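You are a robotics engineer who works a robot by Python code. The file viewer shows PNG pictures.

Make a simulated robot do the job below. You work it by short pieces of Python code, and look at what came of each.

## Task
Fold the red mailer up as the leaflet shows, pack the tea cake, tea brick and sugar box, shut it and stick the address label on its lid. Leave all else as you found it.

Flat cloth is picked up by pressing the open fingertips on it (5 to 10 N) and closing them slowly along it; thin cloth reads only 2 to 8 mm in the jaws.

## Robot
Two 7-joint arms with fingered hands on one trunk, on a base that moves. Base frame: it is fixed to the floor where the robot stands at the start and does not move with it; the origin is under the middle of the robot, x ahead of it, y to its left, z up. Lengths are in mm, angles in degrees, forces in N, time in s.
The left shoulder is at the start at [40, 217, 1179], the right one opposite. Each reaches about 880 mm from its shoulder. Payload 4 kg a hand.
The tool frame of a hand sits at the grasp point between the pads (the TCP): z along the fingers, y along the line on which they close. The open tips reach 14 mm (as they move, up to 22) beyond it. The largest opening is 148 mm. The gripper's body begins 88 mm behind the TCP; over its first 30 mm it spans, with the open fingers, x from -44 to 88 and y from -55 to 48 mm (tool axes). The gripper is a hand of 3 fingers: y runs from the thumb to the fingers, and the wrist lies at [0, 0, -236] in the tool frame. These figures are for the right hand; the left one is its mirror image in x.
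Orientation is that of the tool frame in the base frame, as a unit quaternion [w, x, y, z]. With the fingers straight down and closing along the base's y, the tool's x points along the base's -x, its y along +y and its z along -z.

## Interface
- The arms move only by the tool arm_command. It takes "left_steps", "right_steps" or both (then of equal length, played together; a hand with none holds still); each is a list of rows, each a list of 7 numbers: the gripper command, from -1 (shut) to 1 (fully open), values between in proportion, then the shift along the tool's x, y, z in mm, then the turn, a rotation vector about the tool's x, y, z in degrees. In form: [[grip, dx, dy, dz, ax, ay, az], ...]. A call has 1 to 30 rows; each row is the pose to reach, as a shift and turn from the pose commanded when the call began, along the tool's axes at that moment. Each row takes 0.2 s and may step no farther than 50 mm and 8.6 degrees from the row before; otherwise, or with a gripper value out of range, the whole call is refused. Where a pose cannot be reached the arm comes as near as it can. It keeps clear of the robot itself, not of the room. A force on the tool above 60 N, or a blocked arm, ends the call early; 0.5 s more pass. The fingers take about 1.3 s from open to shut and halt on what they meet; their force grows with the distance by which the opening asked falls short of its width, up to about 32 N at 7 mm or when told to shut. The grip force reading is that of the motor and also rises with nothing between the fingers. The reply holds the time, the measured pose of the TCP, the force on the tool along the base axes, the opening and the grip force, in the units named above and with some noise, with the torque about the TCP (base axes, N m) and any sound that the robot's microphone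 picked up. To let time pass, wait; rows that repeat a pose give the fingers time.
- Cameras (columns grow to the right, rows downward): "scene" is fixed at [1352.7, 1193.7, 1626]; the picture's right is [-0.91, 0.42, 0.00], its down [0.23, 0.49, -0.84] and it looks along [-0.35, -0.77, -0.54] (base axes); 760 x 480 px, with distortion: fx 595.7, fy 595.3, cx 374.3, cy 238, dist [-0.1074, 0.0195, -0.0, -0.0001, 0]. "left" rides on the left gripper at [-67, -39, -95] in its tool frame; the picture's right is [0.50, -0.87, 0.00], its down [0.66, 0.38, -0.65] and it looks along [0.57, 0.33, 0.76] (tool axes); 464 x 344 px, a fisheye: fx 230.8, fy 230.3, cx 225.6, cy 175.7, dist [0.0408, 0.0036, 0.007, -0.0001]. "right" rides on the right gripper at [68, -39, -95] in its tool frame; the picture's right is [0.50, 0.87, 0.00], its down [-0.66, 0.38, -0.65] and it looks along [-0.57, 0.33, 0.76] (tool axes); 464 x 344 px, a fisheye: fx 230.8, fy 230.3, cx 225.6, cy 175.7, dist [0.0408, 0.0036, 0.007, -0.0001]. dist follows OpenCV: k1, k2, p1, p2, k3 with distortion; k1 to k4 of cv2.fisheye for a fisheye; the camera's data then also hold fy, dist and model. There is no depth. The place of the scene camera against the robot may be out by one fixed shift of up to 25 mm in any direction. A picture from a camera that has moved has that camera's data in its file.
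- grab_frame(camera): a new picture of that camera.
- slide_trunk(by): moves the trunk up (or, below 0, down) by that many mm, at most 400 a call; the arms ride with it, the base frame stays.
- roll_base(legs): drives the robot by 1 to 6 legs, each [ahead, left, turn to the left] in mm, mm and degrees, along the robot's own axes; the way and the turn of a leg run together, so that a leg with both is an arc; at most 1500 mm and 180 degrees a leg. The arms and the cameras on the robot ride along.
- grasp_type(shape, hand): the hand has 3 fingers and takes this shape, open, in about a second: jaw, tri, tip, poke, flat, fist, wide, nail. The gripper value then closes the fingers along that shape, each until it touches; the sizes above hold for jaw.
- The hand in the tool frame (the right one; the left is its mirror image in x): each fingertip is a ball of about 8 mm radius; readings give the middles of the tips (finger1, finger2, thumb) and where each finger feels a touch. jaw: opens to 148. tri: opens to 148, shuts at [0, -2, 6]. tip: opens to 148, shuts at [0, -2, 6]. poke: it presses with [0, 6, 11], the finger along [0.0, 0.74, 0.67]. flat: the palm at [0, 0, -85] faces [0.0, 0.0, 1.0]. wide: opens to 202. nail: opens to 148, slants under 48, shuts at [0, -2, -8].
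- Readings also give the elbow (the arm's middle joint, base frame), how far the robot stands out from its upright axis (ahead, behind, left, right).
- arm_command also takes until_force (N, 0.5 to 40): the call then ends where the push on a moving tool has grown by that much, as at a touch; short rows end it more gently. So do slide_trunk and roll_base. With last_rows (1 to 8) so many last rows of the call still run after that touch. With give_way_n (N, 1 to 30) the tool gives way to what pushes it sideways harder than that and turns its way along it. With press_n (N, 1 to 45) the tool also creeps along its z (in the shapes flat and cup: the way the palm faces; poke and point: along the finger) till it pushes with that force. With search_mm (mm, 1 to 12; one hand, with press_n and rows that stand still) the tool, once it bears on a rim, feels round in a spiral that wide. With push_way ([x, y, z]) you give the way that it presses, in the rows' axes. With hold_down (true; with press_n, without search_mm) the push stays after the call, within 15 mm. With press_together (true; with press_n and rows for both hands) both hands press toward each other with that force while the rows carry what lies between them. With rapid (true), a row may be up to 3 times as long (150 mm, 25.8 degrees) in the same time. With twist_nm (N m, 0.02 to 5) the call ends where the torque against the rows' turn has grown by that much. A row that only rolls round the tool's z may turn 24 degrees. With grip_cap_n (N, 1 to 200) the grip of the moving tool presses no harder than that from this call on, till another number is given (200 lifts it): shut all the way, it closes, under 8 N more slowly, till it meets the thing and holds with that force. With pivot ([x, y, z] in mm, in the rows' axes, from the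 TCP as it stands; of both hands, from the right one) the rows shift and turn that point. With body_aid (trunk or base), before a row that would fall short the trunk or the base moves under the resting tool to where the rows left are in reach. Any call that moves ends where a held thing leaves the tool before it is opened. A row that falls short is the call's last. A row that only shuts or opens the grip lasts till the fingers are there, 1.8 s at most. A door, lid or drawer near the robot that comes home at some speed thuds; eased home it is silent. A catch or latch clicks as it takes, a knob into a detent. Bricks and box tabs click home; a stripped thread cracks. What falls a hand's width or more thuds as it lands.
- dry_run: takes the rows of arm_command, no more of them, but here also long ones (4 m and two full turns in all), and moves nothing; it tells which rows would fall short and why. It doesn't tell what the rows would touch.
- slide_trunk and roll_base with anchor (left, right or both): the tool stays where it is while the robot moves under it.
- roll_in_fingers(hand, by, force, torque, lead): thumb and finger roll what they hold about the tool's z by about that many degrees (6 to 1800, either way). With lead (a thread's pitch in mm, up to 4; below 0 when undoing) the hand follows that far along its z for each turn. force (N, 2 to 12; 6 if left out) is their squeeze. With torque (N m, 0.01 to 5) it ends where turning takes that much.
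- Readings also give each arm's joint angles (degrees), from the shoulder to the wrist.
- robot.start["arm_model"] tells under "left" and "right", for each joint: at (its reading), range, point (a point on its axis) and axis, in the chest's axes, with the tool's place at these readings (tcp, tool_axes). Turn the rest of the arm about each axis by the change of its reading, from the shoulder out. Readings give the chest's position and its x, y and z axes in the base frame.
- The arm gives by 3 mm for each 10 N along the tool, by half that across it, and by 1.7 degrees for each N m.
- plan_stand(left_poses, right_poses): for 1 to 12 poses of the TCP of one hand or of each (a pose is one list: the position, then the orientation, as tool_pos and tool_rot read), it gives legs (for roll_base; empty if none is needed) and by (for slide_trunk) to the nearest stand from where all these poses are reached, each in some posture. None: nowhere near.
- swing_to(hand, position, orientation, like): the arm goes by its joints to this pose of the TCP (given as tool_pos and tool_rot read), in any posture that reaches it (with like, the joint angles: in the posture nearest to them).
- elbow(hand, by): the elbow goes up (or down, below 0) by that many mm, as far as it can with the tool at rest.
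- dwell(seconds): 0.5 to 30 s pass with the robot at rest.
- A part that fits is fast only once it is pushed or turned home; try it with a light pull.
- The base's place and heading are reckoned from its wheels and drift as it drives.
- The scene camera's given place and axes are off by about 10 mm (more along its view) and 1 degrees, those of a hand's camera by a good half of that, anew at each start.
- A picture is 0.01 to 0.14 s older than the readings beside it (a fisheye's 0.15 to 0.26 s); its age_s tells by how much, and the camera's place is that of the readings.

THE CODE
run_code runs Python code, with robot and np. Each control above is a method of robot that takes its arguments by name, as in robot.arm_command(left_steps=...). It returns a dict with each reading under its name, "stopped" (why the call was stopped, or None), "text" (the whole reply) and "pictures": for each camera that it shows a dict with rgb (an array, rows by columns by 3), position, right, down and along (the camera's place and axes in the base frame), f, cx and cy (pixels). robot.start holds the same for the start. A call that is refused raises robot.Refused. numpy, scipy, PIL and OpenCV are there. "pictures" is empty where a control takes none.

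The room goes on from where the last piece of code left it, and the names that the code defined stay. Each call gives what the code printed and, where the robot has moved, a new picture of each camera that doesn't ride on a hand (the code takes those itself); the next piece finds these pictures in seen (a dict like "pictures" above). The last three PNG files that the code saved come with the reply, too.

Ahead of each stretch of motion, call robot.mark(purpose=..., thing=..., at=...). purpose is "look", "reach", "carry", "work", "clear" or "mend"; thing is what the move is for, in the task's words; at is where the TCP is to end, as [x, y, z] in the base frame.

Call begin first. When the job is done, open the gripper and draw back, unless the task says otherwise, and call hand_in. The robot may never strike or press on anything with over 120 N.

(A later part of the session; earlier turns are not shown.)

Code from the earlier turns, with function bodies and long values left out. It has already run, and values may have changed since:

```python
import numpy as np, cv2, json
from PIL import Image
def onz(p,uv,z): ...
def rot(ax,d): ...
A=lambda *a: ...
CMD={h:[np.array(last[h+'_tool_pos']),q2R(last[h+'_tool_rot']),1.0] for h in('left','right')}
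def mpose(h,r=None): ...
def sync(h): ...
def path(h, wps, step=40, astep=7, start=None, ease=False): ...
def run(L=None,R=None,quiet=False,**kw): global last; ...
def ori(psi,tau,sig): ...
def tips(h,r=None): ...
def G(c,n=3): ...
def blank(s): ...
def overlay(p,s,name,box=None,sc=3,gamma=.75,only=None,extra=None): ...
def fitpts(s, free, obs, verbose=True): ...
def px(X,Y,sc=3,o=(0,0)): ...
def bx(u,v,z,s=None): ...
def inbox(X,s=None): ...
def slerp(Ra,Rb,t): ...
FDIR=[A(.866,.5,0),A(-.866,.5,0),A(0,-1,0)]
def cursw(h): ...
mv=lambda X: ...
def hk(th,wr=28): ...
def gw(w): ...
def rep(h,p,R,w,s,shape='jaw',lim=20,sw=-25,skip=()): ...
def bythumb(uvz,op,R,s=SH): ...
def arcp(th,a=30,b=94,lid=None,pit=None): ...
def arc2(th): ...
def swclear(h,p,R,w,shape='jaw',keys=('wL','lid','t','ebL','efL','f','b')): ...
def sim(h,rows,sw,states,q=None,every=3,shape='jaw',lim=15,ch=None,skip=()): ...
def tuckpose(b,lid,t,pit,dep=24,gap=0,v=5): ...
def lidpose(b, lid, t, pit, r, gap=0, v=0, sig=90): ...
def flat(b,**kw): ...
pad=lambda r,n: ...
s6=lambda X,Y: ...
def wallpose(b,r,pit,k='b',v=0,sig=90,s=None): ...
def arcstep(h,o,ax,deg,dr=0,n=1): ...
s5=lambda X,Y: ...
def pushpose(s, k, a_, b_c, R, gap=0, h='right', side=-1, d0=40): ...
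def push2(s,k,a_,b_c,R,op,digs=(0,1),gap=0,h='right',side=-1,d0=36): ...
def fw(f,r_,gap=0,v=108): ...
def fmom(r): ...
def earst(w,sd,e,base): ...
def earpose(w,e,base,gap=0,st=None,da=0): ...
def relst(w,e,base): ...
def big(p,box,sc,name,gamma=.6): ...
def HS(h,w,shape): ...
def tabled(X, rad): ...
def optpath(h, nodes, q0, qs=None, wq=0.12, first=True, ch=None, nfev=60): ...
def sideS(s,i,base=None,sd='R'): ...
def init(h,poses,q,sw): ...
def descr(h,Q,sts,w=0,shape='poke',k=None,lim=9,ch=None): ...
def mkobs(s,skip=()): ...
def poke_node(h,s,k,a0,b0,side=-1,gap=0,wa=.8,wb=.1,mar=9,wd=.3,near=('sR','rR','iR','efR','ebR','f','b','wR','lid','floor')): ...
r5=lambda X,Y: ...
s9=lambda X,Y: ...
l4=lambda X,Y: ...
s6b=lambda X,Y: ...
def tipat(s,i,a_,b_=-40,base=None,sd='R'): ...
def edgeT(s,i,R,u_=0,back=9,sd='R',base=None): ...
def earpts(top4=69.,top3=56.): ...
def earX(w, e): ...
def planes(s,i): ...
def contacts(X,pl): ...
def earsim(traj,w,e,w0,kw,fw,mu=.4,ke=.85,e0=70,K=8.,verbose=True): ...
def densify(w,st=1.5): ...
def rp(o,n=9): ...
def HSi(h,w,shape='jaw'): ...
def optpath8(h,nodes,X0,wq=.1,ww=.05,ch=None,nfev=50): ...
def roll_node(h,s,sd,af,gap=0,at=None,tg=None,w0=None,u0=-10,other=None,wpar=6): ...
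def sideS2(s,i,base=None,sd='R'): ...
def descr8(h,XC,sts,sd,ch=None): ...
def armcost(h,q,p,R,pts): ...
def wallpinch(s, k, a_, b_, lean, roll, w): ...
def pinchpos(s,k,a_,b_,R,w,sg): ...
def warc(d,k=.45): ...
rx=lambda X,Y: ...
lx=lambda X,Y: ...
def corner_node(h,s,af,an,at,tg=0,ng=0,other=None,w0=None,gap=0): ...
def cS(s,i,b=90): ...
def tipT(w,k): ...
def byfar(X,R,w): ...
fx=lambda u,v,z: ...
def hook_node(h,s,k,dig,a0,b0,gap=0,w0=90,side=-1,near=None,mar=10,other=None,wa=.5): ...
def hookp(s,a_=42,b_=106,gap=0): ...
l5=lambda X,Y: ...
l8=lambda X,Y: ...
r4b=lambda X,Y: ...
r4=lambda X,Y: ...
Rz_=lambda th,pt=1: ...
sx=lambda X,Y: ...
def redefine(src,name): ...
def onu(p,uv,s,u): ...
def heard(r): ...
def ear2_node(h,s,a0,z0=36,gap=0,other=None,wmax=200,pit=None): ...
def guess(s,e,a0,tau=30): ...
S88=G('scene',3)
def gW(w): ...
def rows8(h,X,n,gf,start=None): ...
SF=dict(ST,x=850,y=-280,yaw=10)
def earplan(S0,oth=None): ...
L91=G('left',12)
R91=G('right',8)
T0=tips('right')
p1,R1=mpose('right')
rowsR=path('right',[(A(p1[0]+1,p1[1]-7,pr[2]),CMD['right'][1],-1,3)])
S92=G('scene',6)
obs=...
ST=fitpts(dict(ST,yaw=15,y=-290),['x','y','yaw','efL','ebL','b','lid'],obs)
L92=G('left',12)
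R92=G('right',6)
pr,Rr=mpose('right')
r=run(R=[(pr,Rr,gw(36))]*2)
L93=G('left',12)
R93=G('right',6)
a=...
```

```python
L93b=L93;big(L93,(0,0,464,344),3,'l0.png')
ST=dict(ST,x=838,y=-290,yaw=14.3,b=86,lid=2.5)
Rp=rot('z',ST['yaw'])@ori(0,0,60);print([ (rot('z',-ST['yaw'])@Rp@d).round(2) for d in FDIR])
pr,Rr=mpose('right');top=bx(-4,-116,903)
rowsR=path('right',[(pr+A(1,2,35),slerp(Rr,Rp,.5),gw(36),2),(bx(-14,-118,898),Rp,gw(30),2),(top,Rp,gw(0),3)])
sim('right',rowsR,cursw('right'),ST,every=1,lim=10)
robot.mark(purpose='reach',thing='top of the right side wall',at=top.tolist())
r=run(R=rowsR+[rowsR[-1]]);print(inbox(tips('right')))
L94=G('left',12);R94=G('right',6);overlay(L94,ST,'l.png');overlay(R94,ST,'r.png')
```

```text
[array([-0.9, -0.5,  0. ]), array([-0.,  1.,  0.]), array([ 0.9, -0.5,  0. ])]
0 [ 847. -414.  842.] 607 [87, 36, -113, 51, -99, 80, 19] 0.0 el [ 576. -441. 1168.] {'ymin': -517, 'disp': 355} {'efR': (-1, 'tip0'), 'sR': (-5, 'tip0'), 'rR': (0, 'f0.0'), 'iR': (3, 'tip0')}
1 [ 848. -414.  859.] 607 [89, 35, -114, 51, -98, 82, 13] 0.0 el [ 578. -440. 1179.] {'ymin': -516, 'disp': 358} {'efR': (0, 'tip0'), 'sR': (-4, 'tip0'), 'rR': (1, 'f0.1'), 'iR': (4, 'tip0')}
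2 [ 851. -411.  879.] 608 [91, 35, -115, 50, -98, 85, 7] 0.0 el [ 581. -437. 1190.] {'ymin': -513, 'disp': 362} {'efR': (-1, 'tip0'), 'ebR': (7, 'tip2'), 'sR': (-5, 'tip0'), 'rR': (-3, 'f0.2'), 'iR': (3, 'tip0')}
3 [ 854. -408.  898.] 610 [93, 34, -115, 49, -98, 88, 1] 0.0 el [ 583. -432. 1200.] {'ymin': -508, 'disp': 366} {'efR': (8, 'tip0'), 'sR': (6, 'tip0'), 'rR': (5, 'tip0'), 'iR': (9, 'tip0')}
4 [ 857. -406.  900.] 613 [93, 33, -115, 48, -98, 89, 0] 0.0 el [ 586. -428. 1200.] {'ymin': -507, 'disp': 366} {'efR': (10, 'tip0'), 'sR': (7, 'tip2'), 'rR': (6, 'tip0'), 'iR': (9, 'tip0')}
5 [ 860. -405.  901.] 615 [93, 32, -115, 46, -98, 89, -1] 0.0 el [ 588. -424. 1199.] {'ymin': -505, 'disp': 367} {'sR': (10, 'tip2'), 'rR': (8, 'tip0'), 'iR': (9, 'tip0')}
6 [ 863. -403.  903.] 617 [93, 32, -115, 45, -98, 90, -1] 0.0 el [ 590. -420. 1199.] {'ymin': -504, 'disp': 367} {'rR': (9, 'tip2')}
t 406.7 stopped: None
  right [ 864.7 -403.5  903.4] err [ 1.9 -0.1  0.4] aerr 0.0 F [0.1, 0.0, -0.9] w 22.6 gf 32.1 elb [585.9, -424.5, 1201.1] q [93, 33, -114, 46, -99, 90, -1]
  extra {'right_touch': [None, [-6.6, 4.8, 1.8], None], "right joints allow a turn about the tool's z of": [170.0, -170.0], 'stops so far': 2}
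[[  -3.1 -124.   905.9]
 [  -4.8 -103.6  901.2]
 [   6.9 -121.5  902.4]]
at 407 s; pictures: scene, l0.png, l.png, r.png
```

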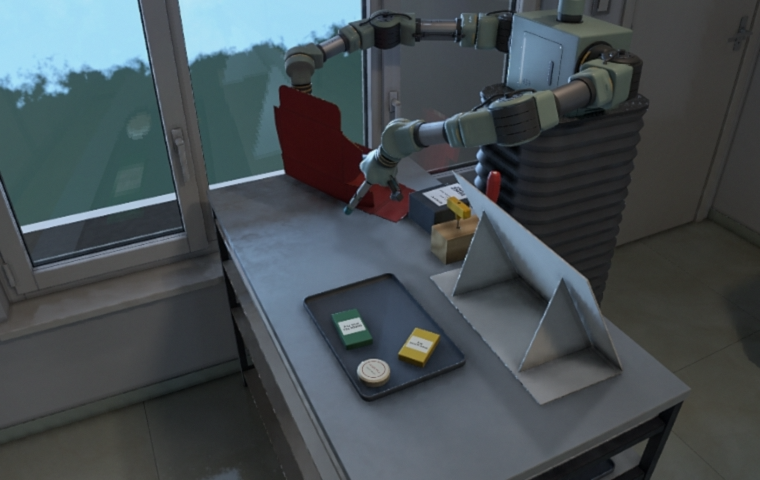

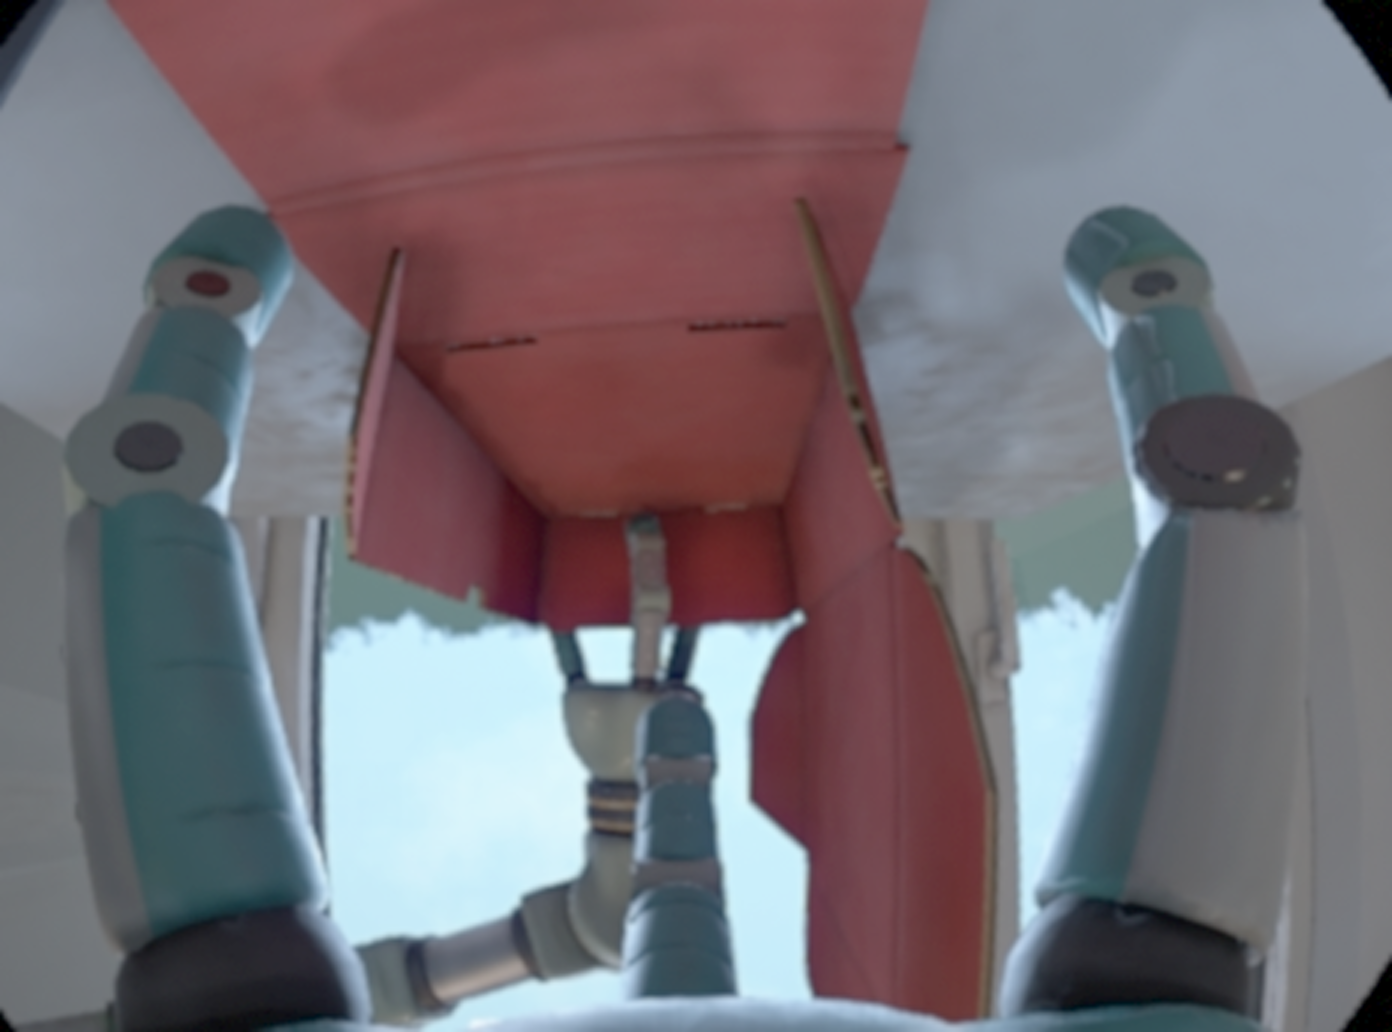

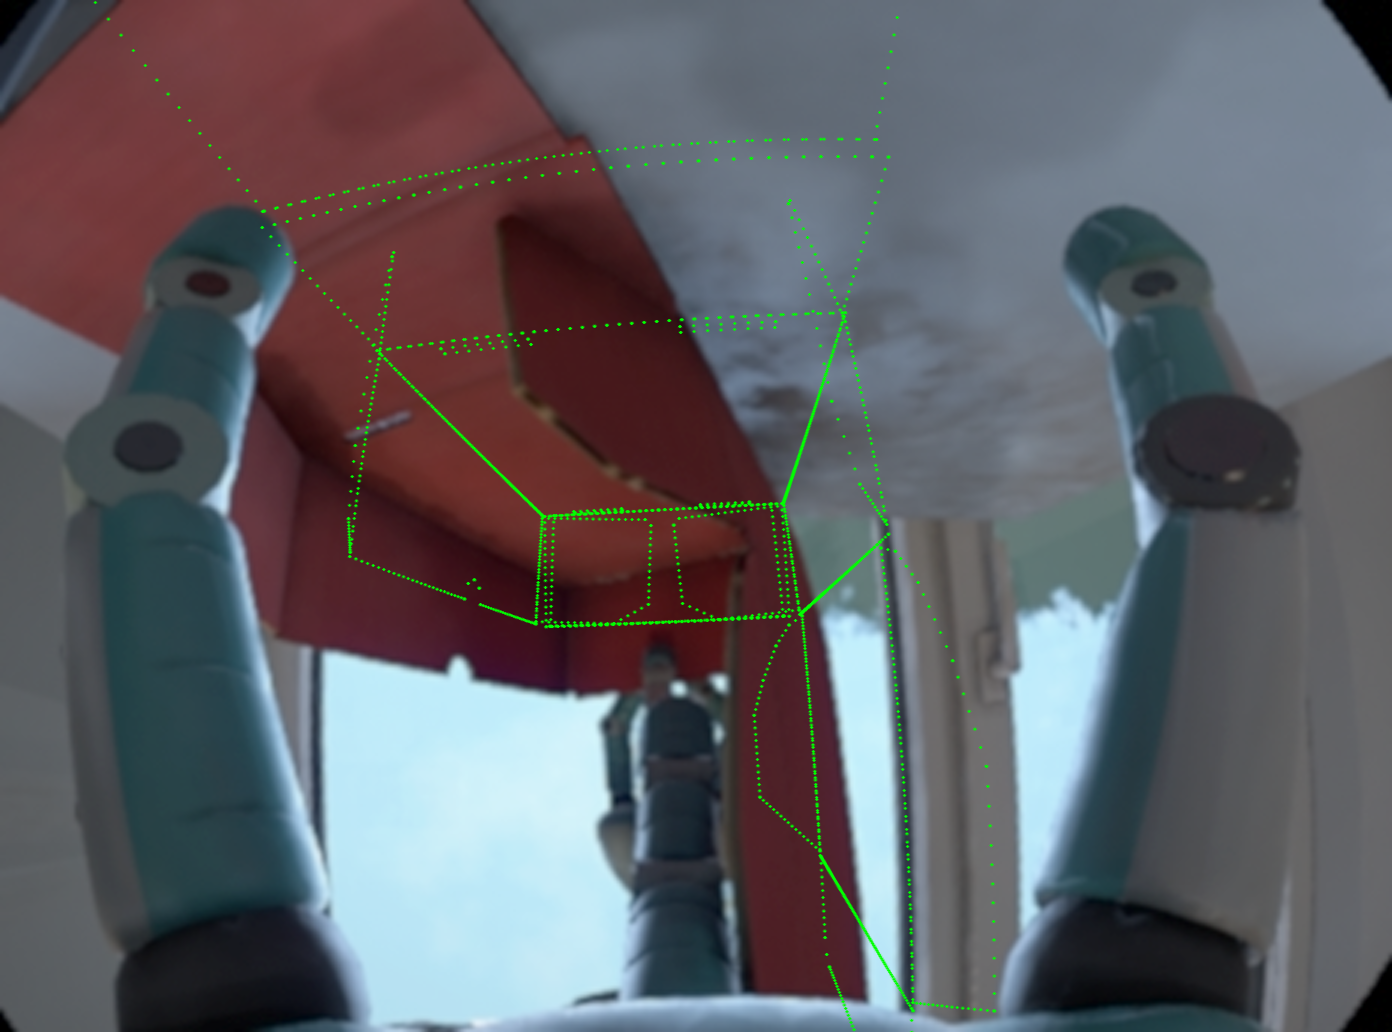

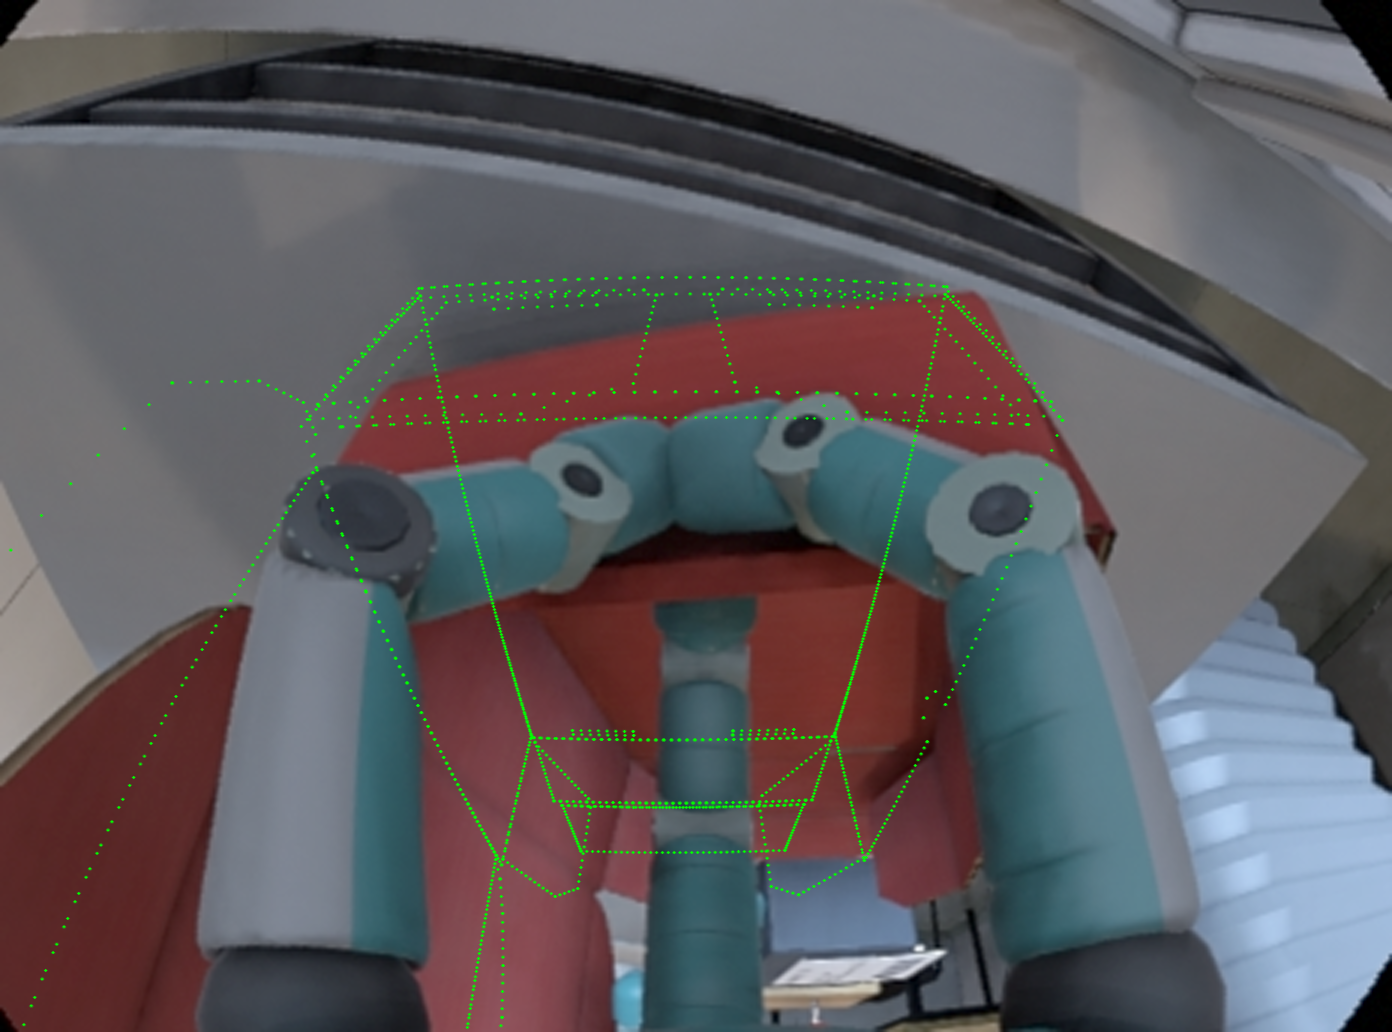

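```python
S94=G('scene',5)
obs=[(L94,'sL',2,px(584,138)),(L94,'ebL',2,px(506,218)),(L94,'floor',2,px(677,300)),(L94,'floor',1,px(303,452)),(L94,'efL',5,px(275,635)),(L94,'f',(73.5,-120.5),px(568,697)),(L94,'floor',0,px(566,586)),(L94,'slotLf',(-26,116.5),px(411,414)),(L94,'slotLf',(-58,116.5),px(346,437)),(L94,'ebL',5,px(745,535)),
(R94,'sR',0,px(978,293)),(R94,'sR',3,px(392,385)),(R94,'sR',1,px(1115,528))]
S4=fitpts(dict(ST,yaw=28,x=810,y=-295,z=825,roll=-8,pitch=0,sL=6,b=86),['x','y','z','yaw','pitch','roll','sL','ebL','sR','b'],obs)
Pn=blank(S4)[0];print(Pn['floor'],Pn['iL']);overlay(S94,S4,'s.png',(250,80,470,250),6,.7);overlay(L94,S4,'l.png');overlay(R94,S4,'r.png')
for uv in((403,445),(650,625)): print(onz(S94,px(*uv,10,(370,150)),874))
```

```text
{'x': 817.4, 'y': -298.4, 'z': 828.9, 'yaw': 27.1, 'pitch': 7.0, 'roll': -5.6, 'sL': -0.2, 'ebL': 19.9, 'sR': 89.9, 'b': 84.8} res [-0.3  0.   0.4  0.4  1.9  5.1 -3.4 -0.7  0.5 -1.4 -1.5 -0.3 -1.3  1.2 -0.2  0.7 -0.1  1.  -0.5 -2.7  2.1  0.1 -0.5  0.5 -8.4 -0.3]
[[ 803.  -443.3  850.7]
 [ 688.7 -226.8  826.8]
 [ 831.8 -153.5  807.1]
 [ 946.1 -370.   831. ]] [[ 655.9 -153.1  818. ]
 [ 624.2  -86.6  810.2]
 [ 752.2  -21.   792.5]
 [ 789.3  -84.7  799.6]]
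[[709.2 -26.2 874. ]]
[[695.9  81.5 874. ]]
at 407 s; pictures: s.png, l.png, r.png
```

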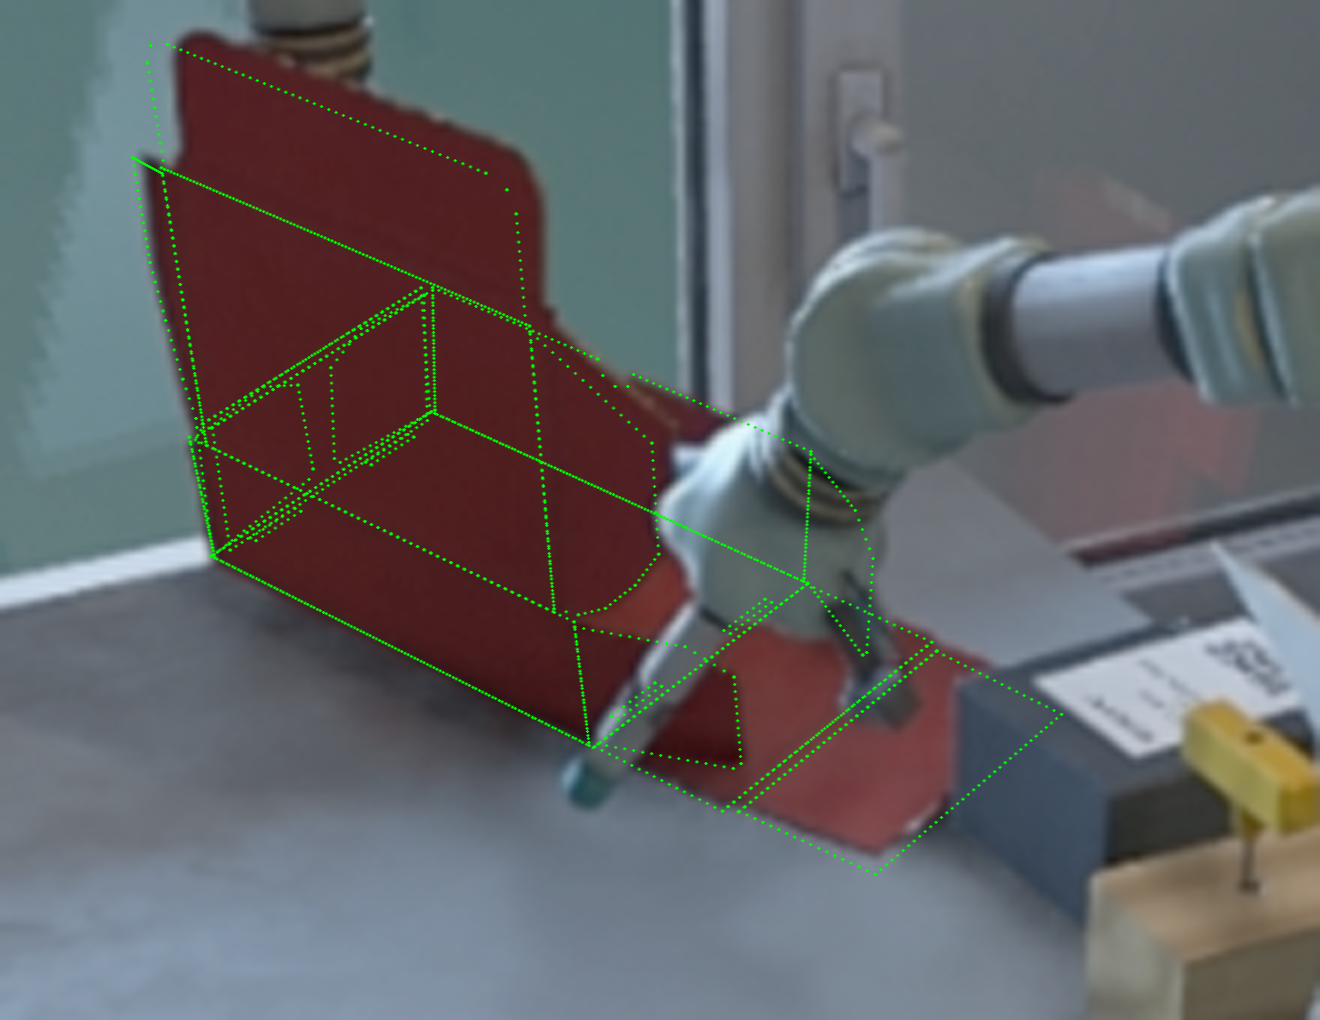

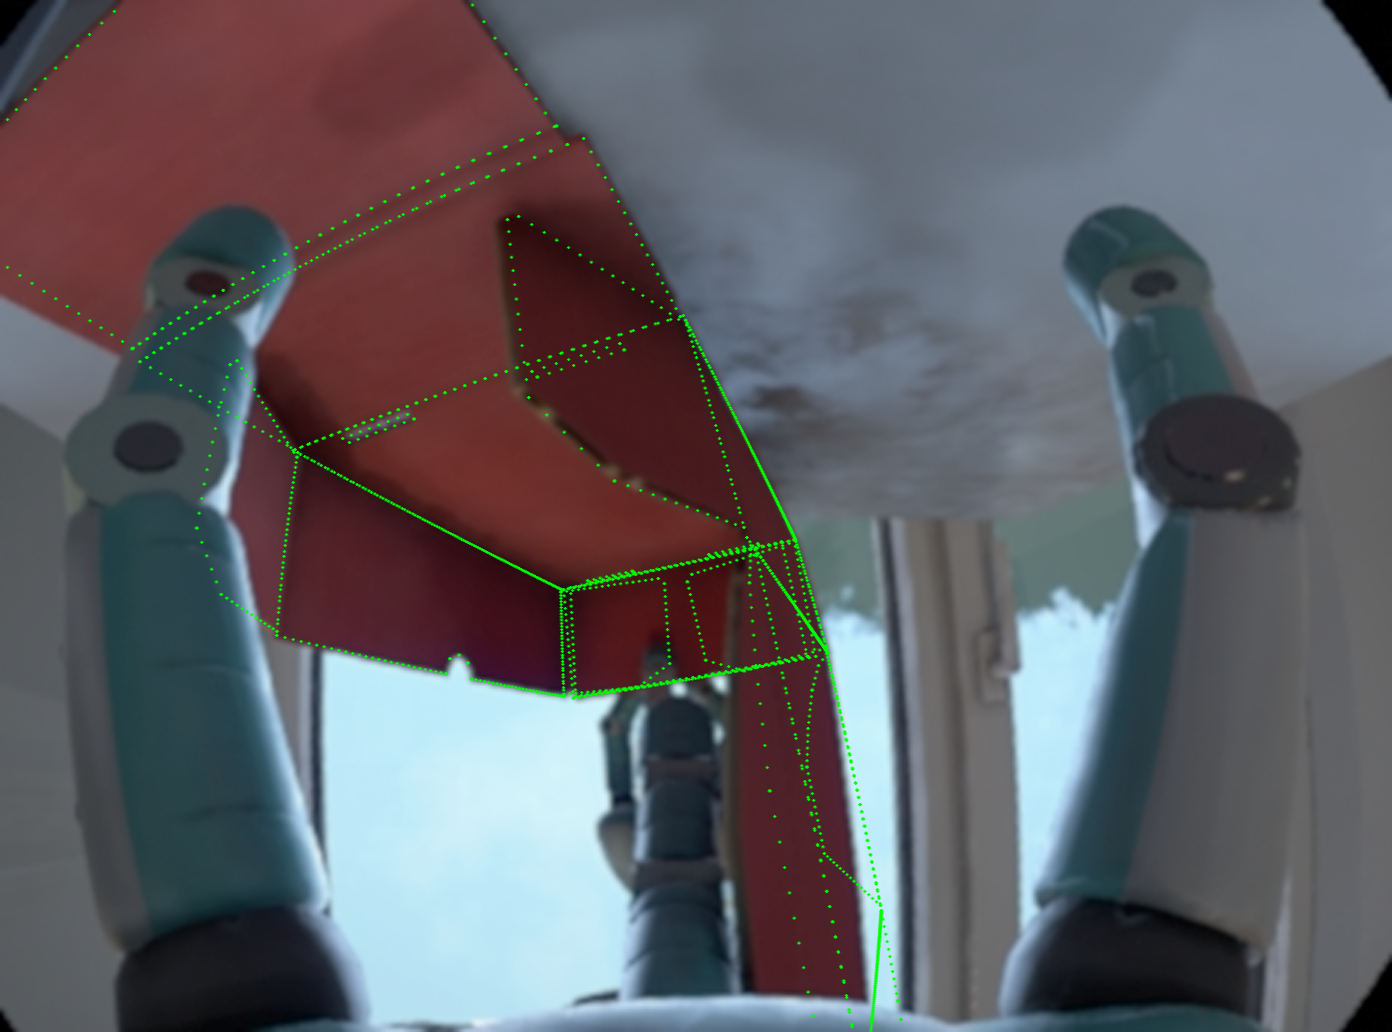

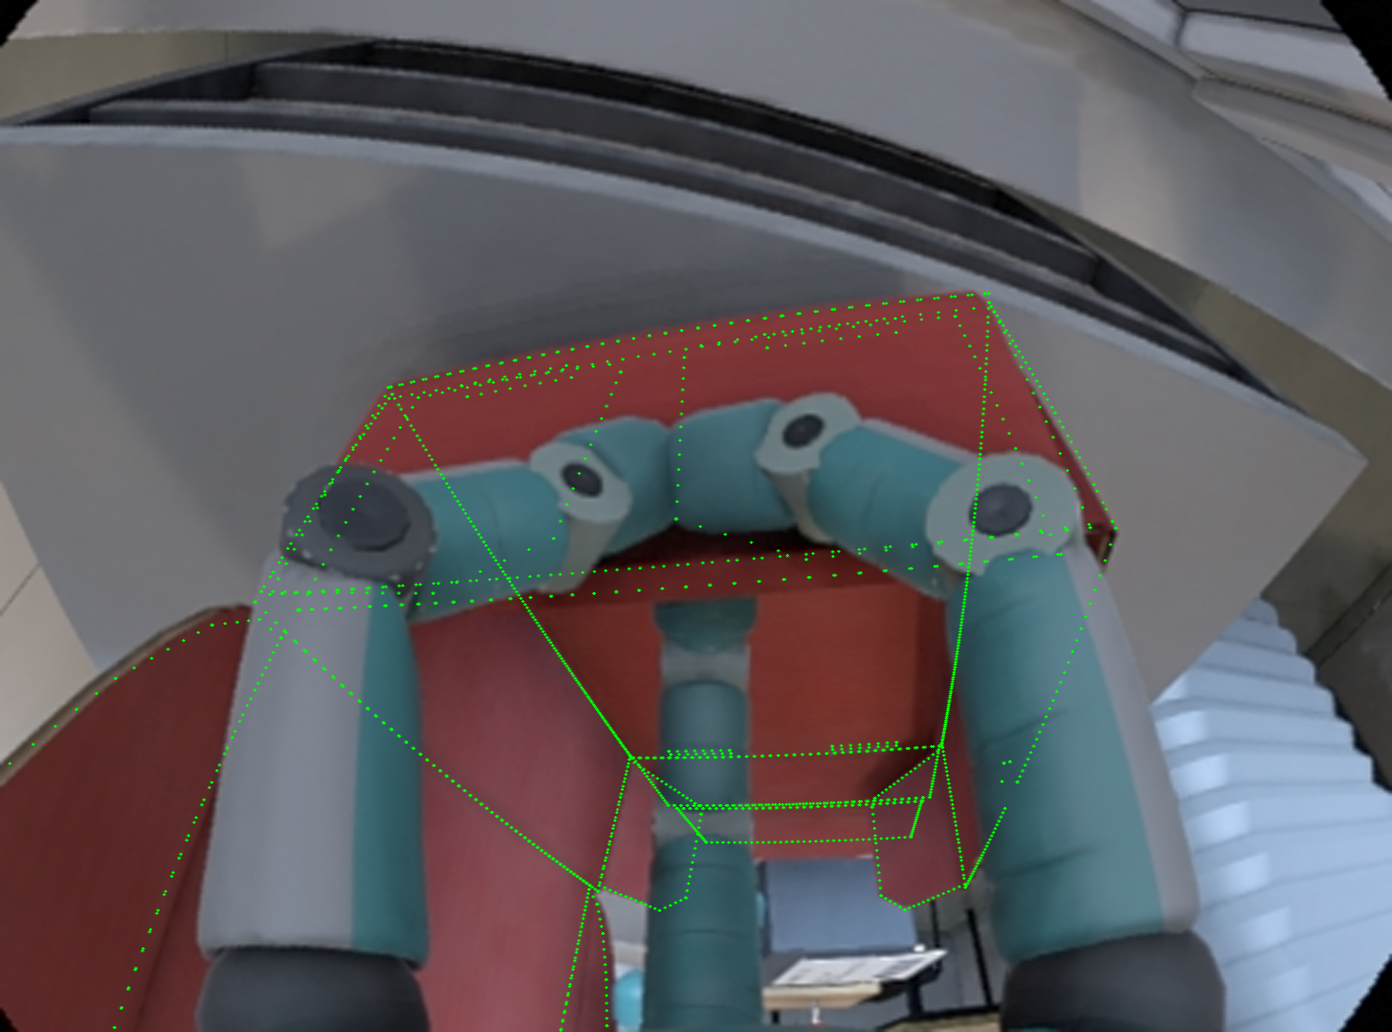

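```python
CMD['right'][2]=-1;sync('right');pr,Rr=mpose('right')
Ra=rot('z',12)@ori(0,4,60);Rb=rot('z',-6)@ori(0,6,60)
rowsR=path('right',[(A(866,-428,896),Ra,-1,4),(A(864,-430,884),Rb,-1,7)])
sim('right',rowsR,cursw('right'),ST,every=5,lim=-99)
robot.mark(purpose='mend',thing='red mailer',at=rowsR[-1][0].tolist())
r=run(R=rowsR+[rowsR[-1]])
L95=G('left',4);R95=G('right',3);S95=G('scene',3);big(L95,(0,0,464,344),3,'l.png');big(R95,(0,0,464,344),3,'r.png')
```

```text
0 [ 865. -410.  902.] 617 [92, 32, -114, 45, -98, 89, -1] 0.0 el [ 588. -424. 1197.] {'ymin': -511, 'disp': 373} {}
5 [ 865. -429.  893.] 611 [92, 36, -114, 49, -97, 82, 9] 0.0 el [ 576. -444. 1195.] {'ymin': -532, 'disp': 385} {}
10 [ 864. -430.  884.] 604 [92, 37, -115, 52, -98, 79, 25] 0.0 el [ 571. -451. 1193.] {'ymin': -531, 'disp': 381} {}
t 409.4 stopped: None
  right [ 864.6 -431.5  883.7] err [ 0.6 -1.5 -0.3] aerr 0.4 F [0.2, -0.3, 0.2] w 22.1 gf 32.1 elb [564.5, -455.7, 1192.1] q [92, 39, -111, 55, -102, 81, 26]
  extra {'right_touch': [[3.7, -3.1, -0.7], [-4.4, 4.2, 2.7], None], "right joints allow a turn about the tool's z of": [150.0, -190.0], 'stops so far': 2}
at 409 s; pictures: scene, l.png, r.png
```

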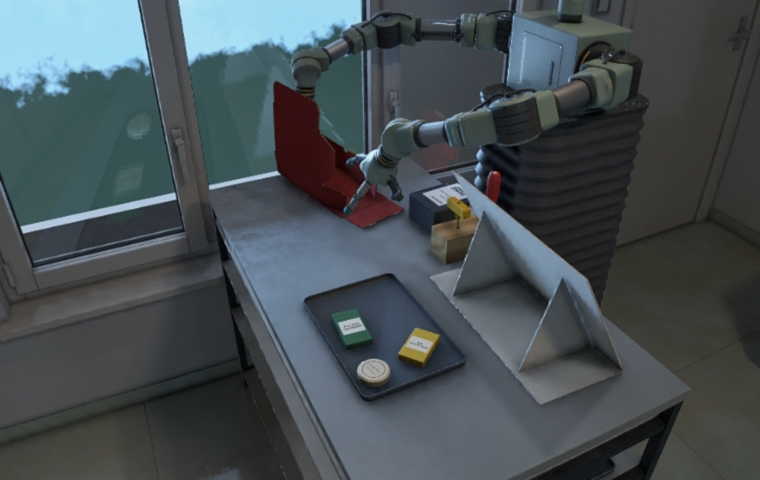

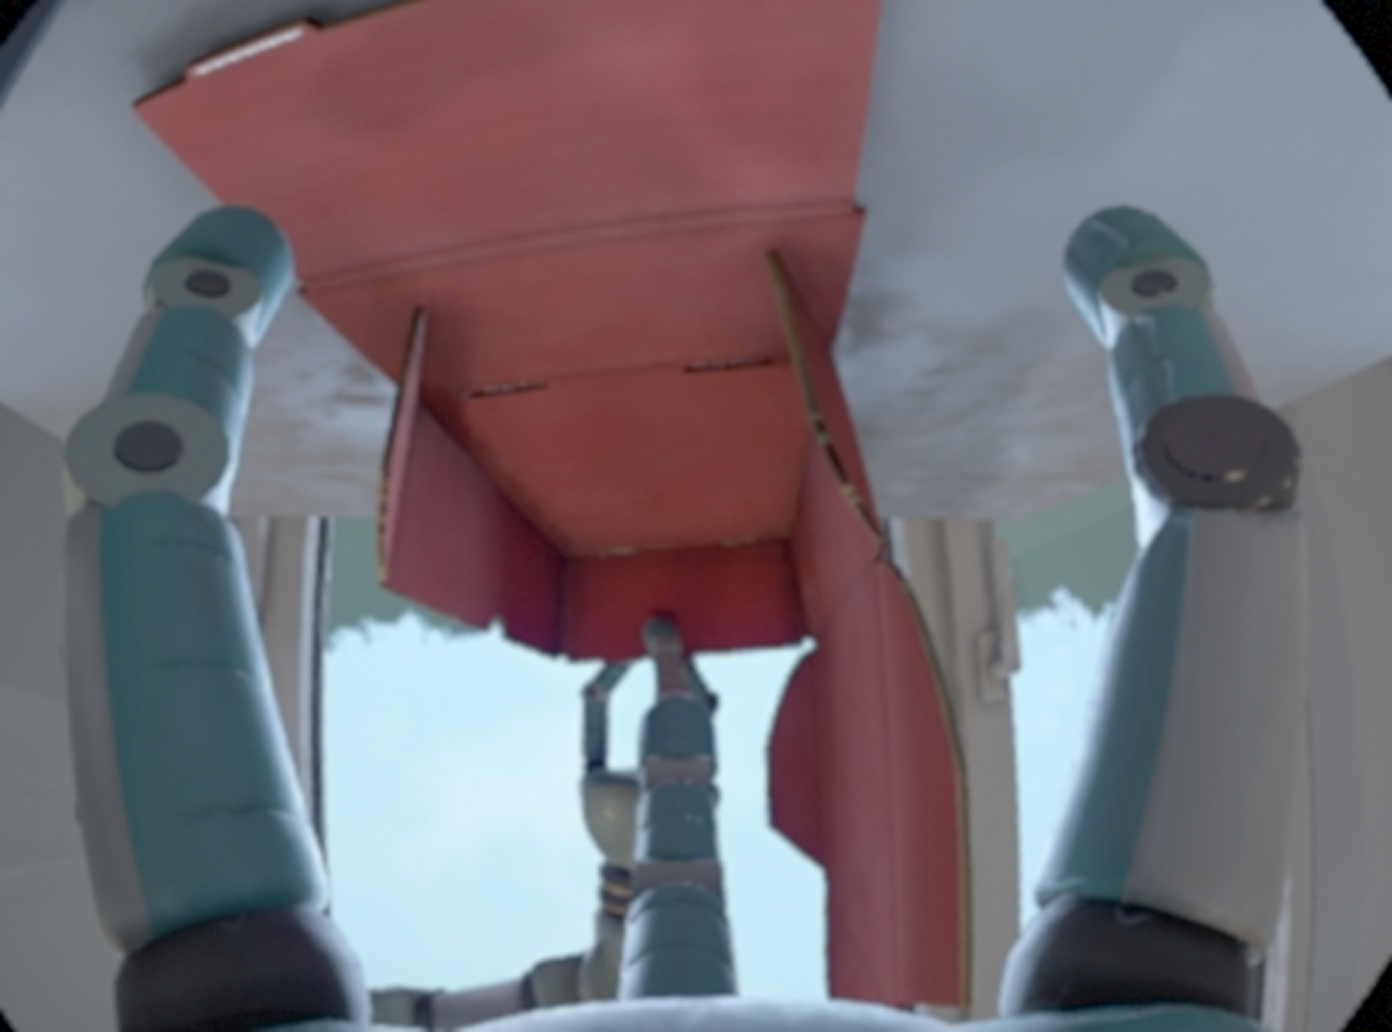

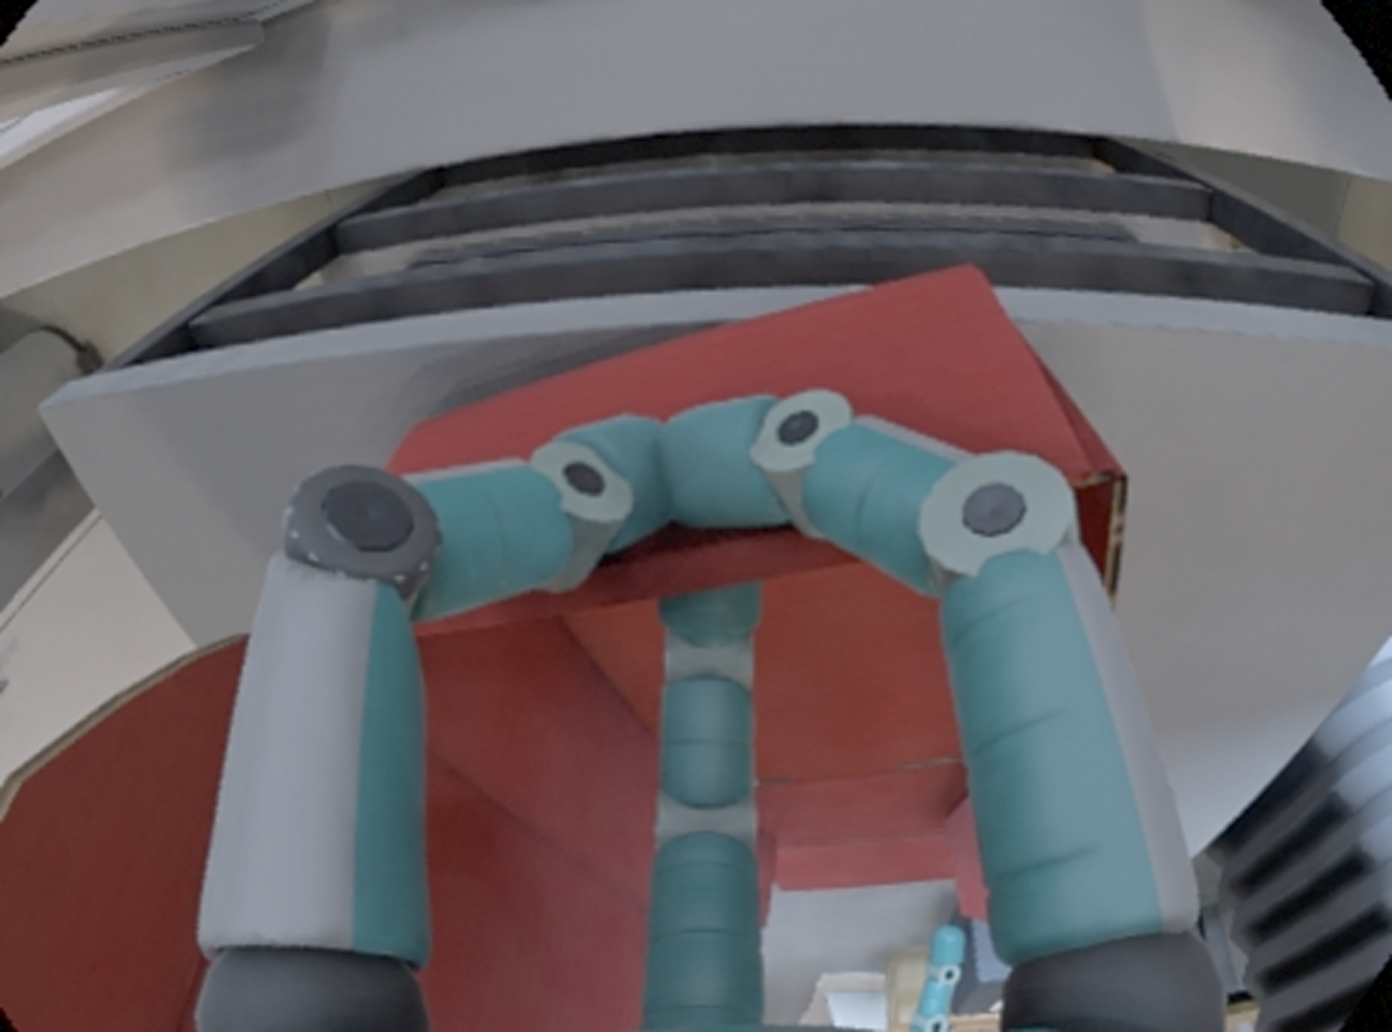

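```python
obs=[(L95,'sL',2,px(864,212)),(L95,'sL',1,px(300,291)),(L95,'iL',1,px(134,104)),(L95,'ebL',2,px(775,252)),(L95,'efL',2,px(422,309)),(L95,'floor',2,px(834,350)),(L95,'efL',5,px(384,585)),(L95,'floor',0,px(563,559)),(L95,'floor',3,px(790,539)),(L95,'ebL',5,px(884,548)),(L95,'wR',5,px(770,826)),(L95,'lid',1,px(825,868)),
(R95,'sR',0,px(973,265)),(R95,'sR',3,px(418,425)),(R95,'iL',2,px(779,888))]
S5=fitpts(dict(S4,yaw=13,x=840,y=-315,z=812,roll=-3,pitch=3),['x','y','z','yaw','pitch','roll','sL','ebL','efL','sR','b','lid','f'],obs)
Pn=blank(S5)[0];print(Pn['floor'],Pn['iL'],Pn['rR'],tips('right'))
```

```text
{'x': 846.8, 'y': -313.7, 'z': 813.9, 'yaw': 15.8, 'pitch': 1.7, 'roll': -3.6, 'sL': 3.1, 'ebL': 19.9, 'efL': 29.3, 'sR': 54.2, 'b': 84.8, 'lid': 7.1, 'f': 86.6} res [-0.6  2.1  0.4  2.   2.1 -0.2  0.2  0.7 -0.1  0.5 -0.2 -0.4  0.3 -1.1 -0.8 -1.5  0.1 -1.4 -0.5 -2.6 -0.1 -2.5  0.3  2.2  0.1  2.   0.4  2.5  3.
 -0.1]
[[ 802.4 -453.7  824.1]
 [ 735.3 -217.6  808.6]
 [ 891.1 -173.6  803.7]
 [ 958.2 -409.8  819.2]] [[ 718.6 -138.1  807.7]
 [ 701.4  -66.1  806.9]
 [ 840.9  -26.7  802.6]
 [ 863.8  -97.1  803.2]] [[ 819.9 -490.3  887.4]
 [ 818.6 -485.4  890.5]
 [ 964.8 -444.1  886. ]
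 [ 966.1 -449.1  882.8]] [[ 863.3 -439.7  886. ]
 [ 862.3 -421.5  880. ]
 [ 873.2 -437.3  883.7]]
at 409 s; pictures: none, as the robot has not moved
```

```python
sync('right');pr,Rr=mpose('right');Rc=rot('z',-15)@ori(0,5,60)
rowsR=path('right',[(pr+A(1,3,-3),rot('z',-13)@ori(0,5,60),-1,4),(A(867,-413,868),Rc,-1,4),(A(867,-412,863.5),Rc,-1,2)])
robot.mark(purpose='carry',thing='red mailer',at=rowsR[-1][0].tolist())
r=run(R=rowsR+[rowsR[-1]]*2);print(r['right_mean force'])
L96=G('left',12);R96=G('right',3);S96=G('scene',3);big(L96,(0,0,464,344),3,'l.png');big(R96,(0,0,464,344),3,'r.png')
```

```text
t 411.9 stopped: None
  right [ 864.8 -410.9  864.8] err [-2.2  1.1  1.3] aerr 0.2 F [-1.0, -0.2, 3.2] w 22.1 gf 32.1 elb [574.8, -437.5, 1181.4] q [89, 36, -111, 52, -103, 81, 37]
  extra {'left_mean force': [0.21, -0.31, -0.2], 'right_mean force': [-0.85, -0.6, 3.01], 'right_touch': [[3.8, -2.9, -0.5], [-6.0, 3.0, 3.5], [0.3, -7.8, 1.2]], "right joints allow a turn about the tool's z of": [140.0, -200.0], 'stops so far': 2}
[-0.85, -0.6, 3.01]
at 412 s; pictures: scene, l.png, r.png
```

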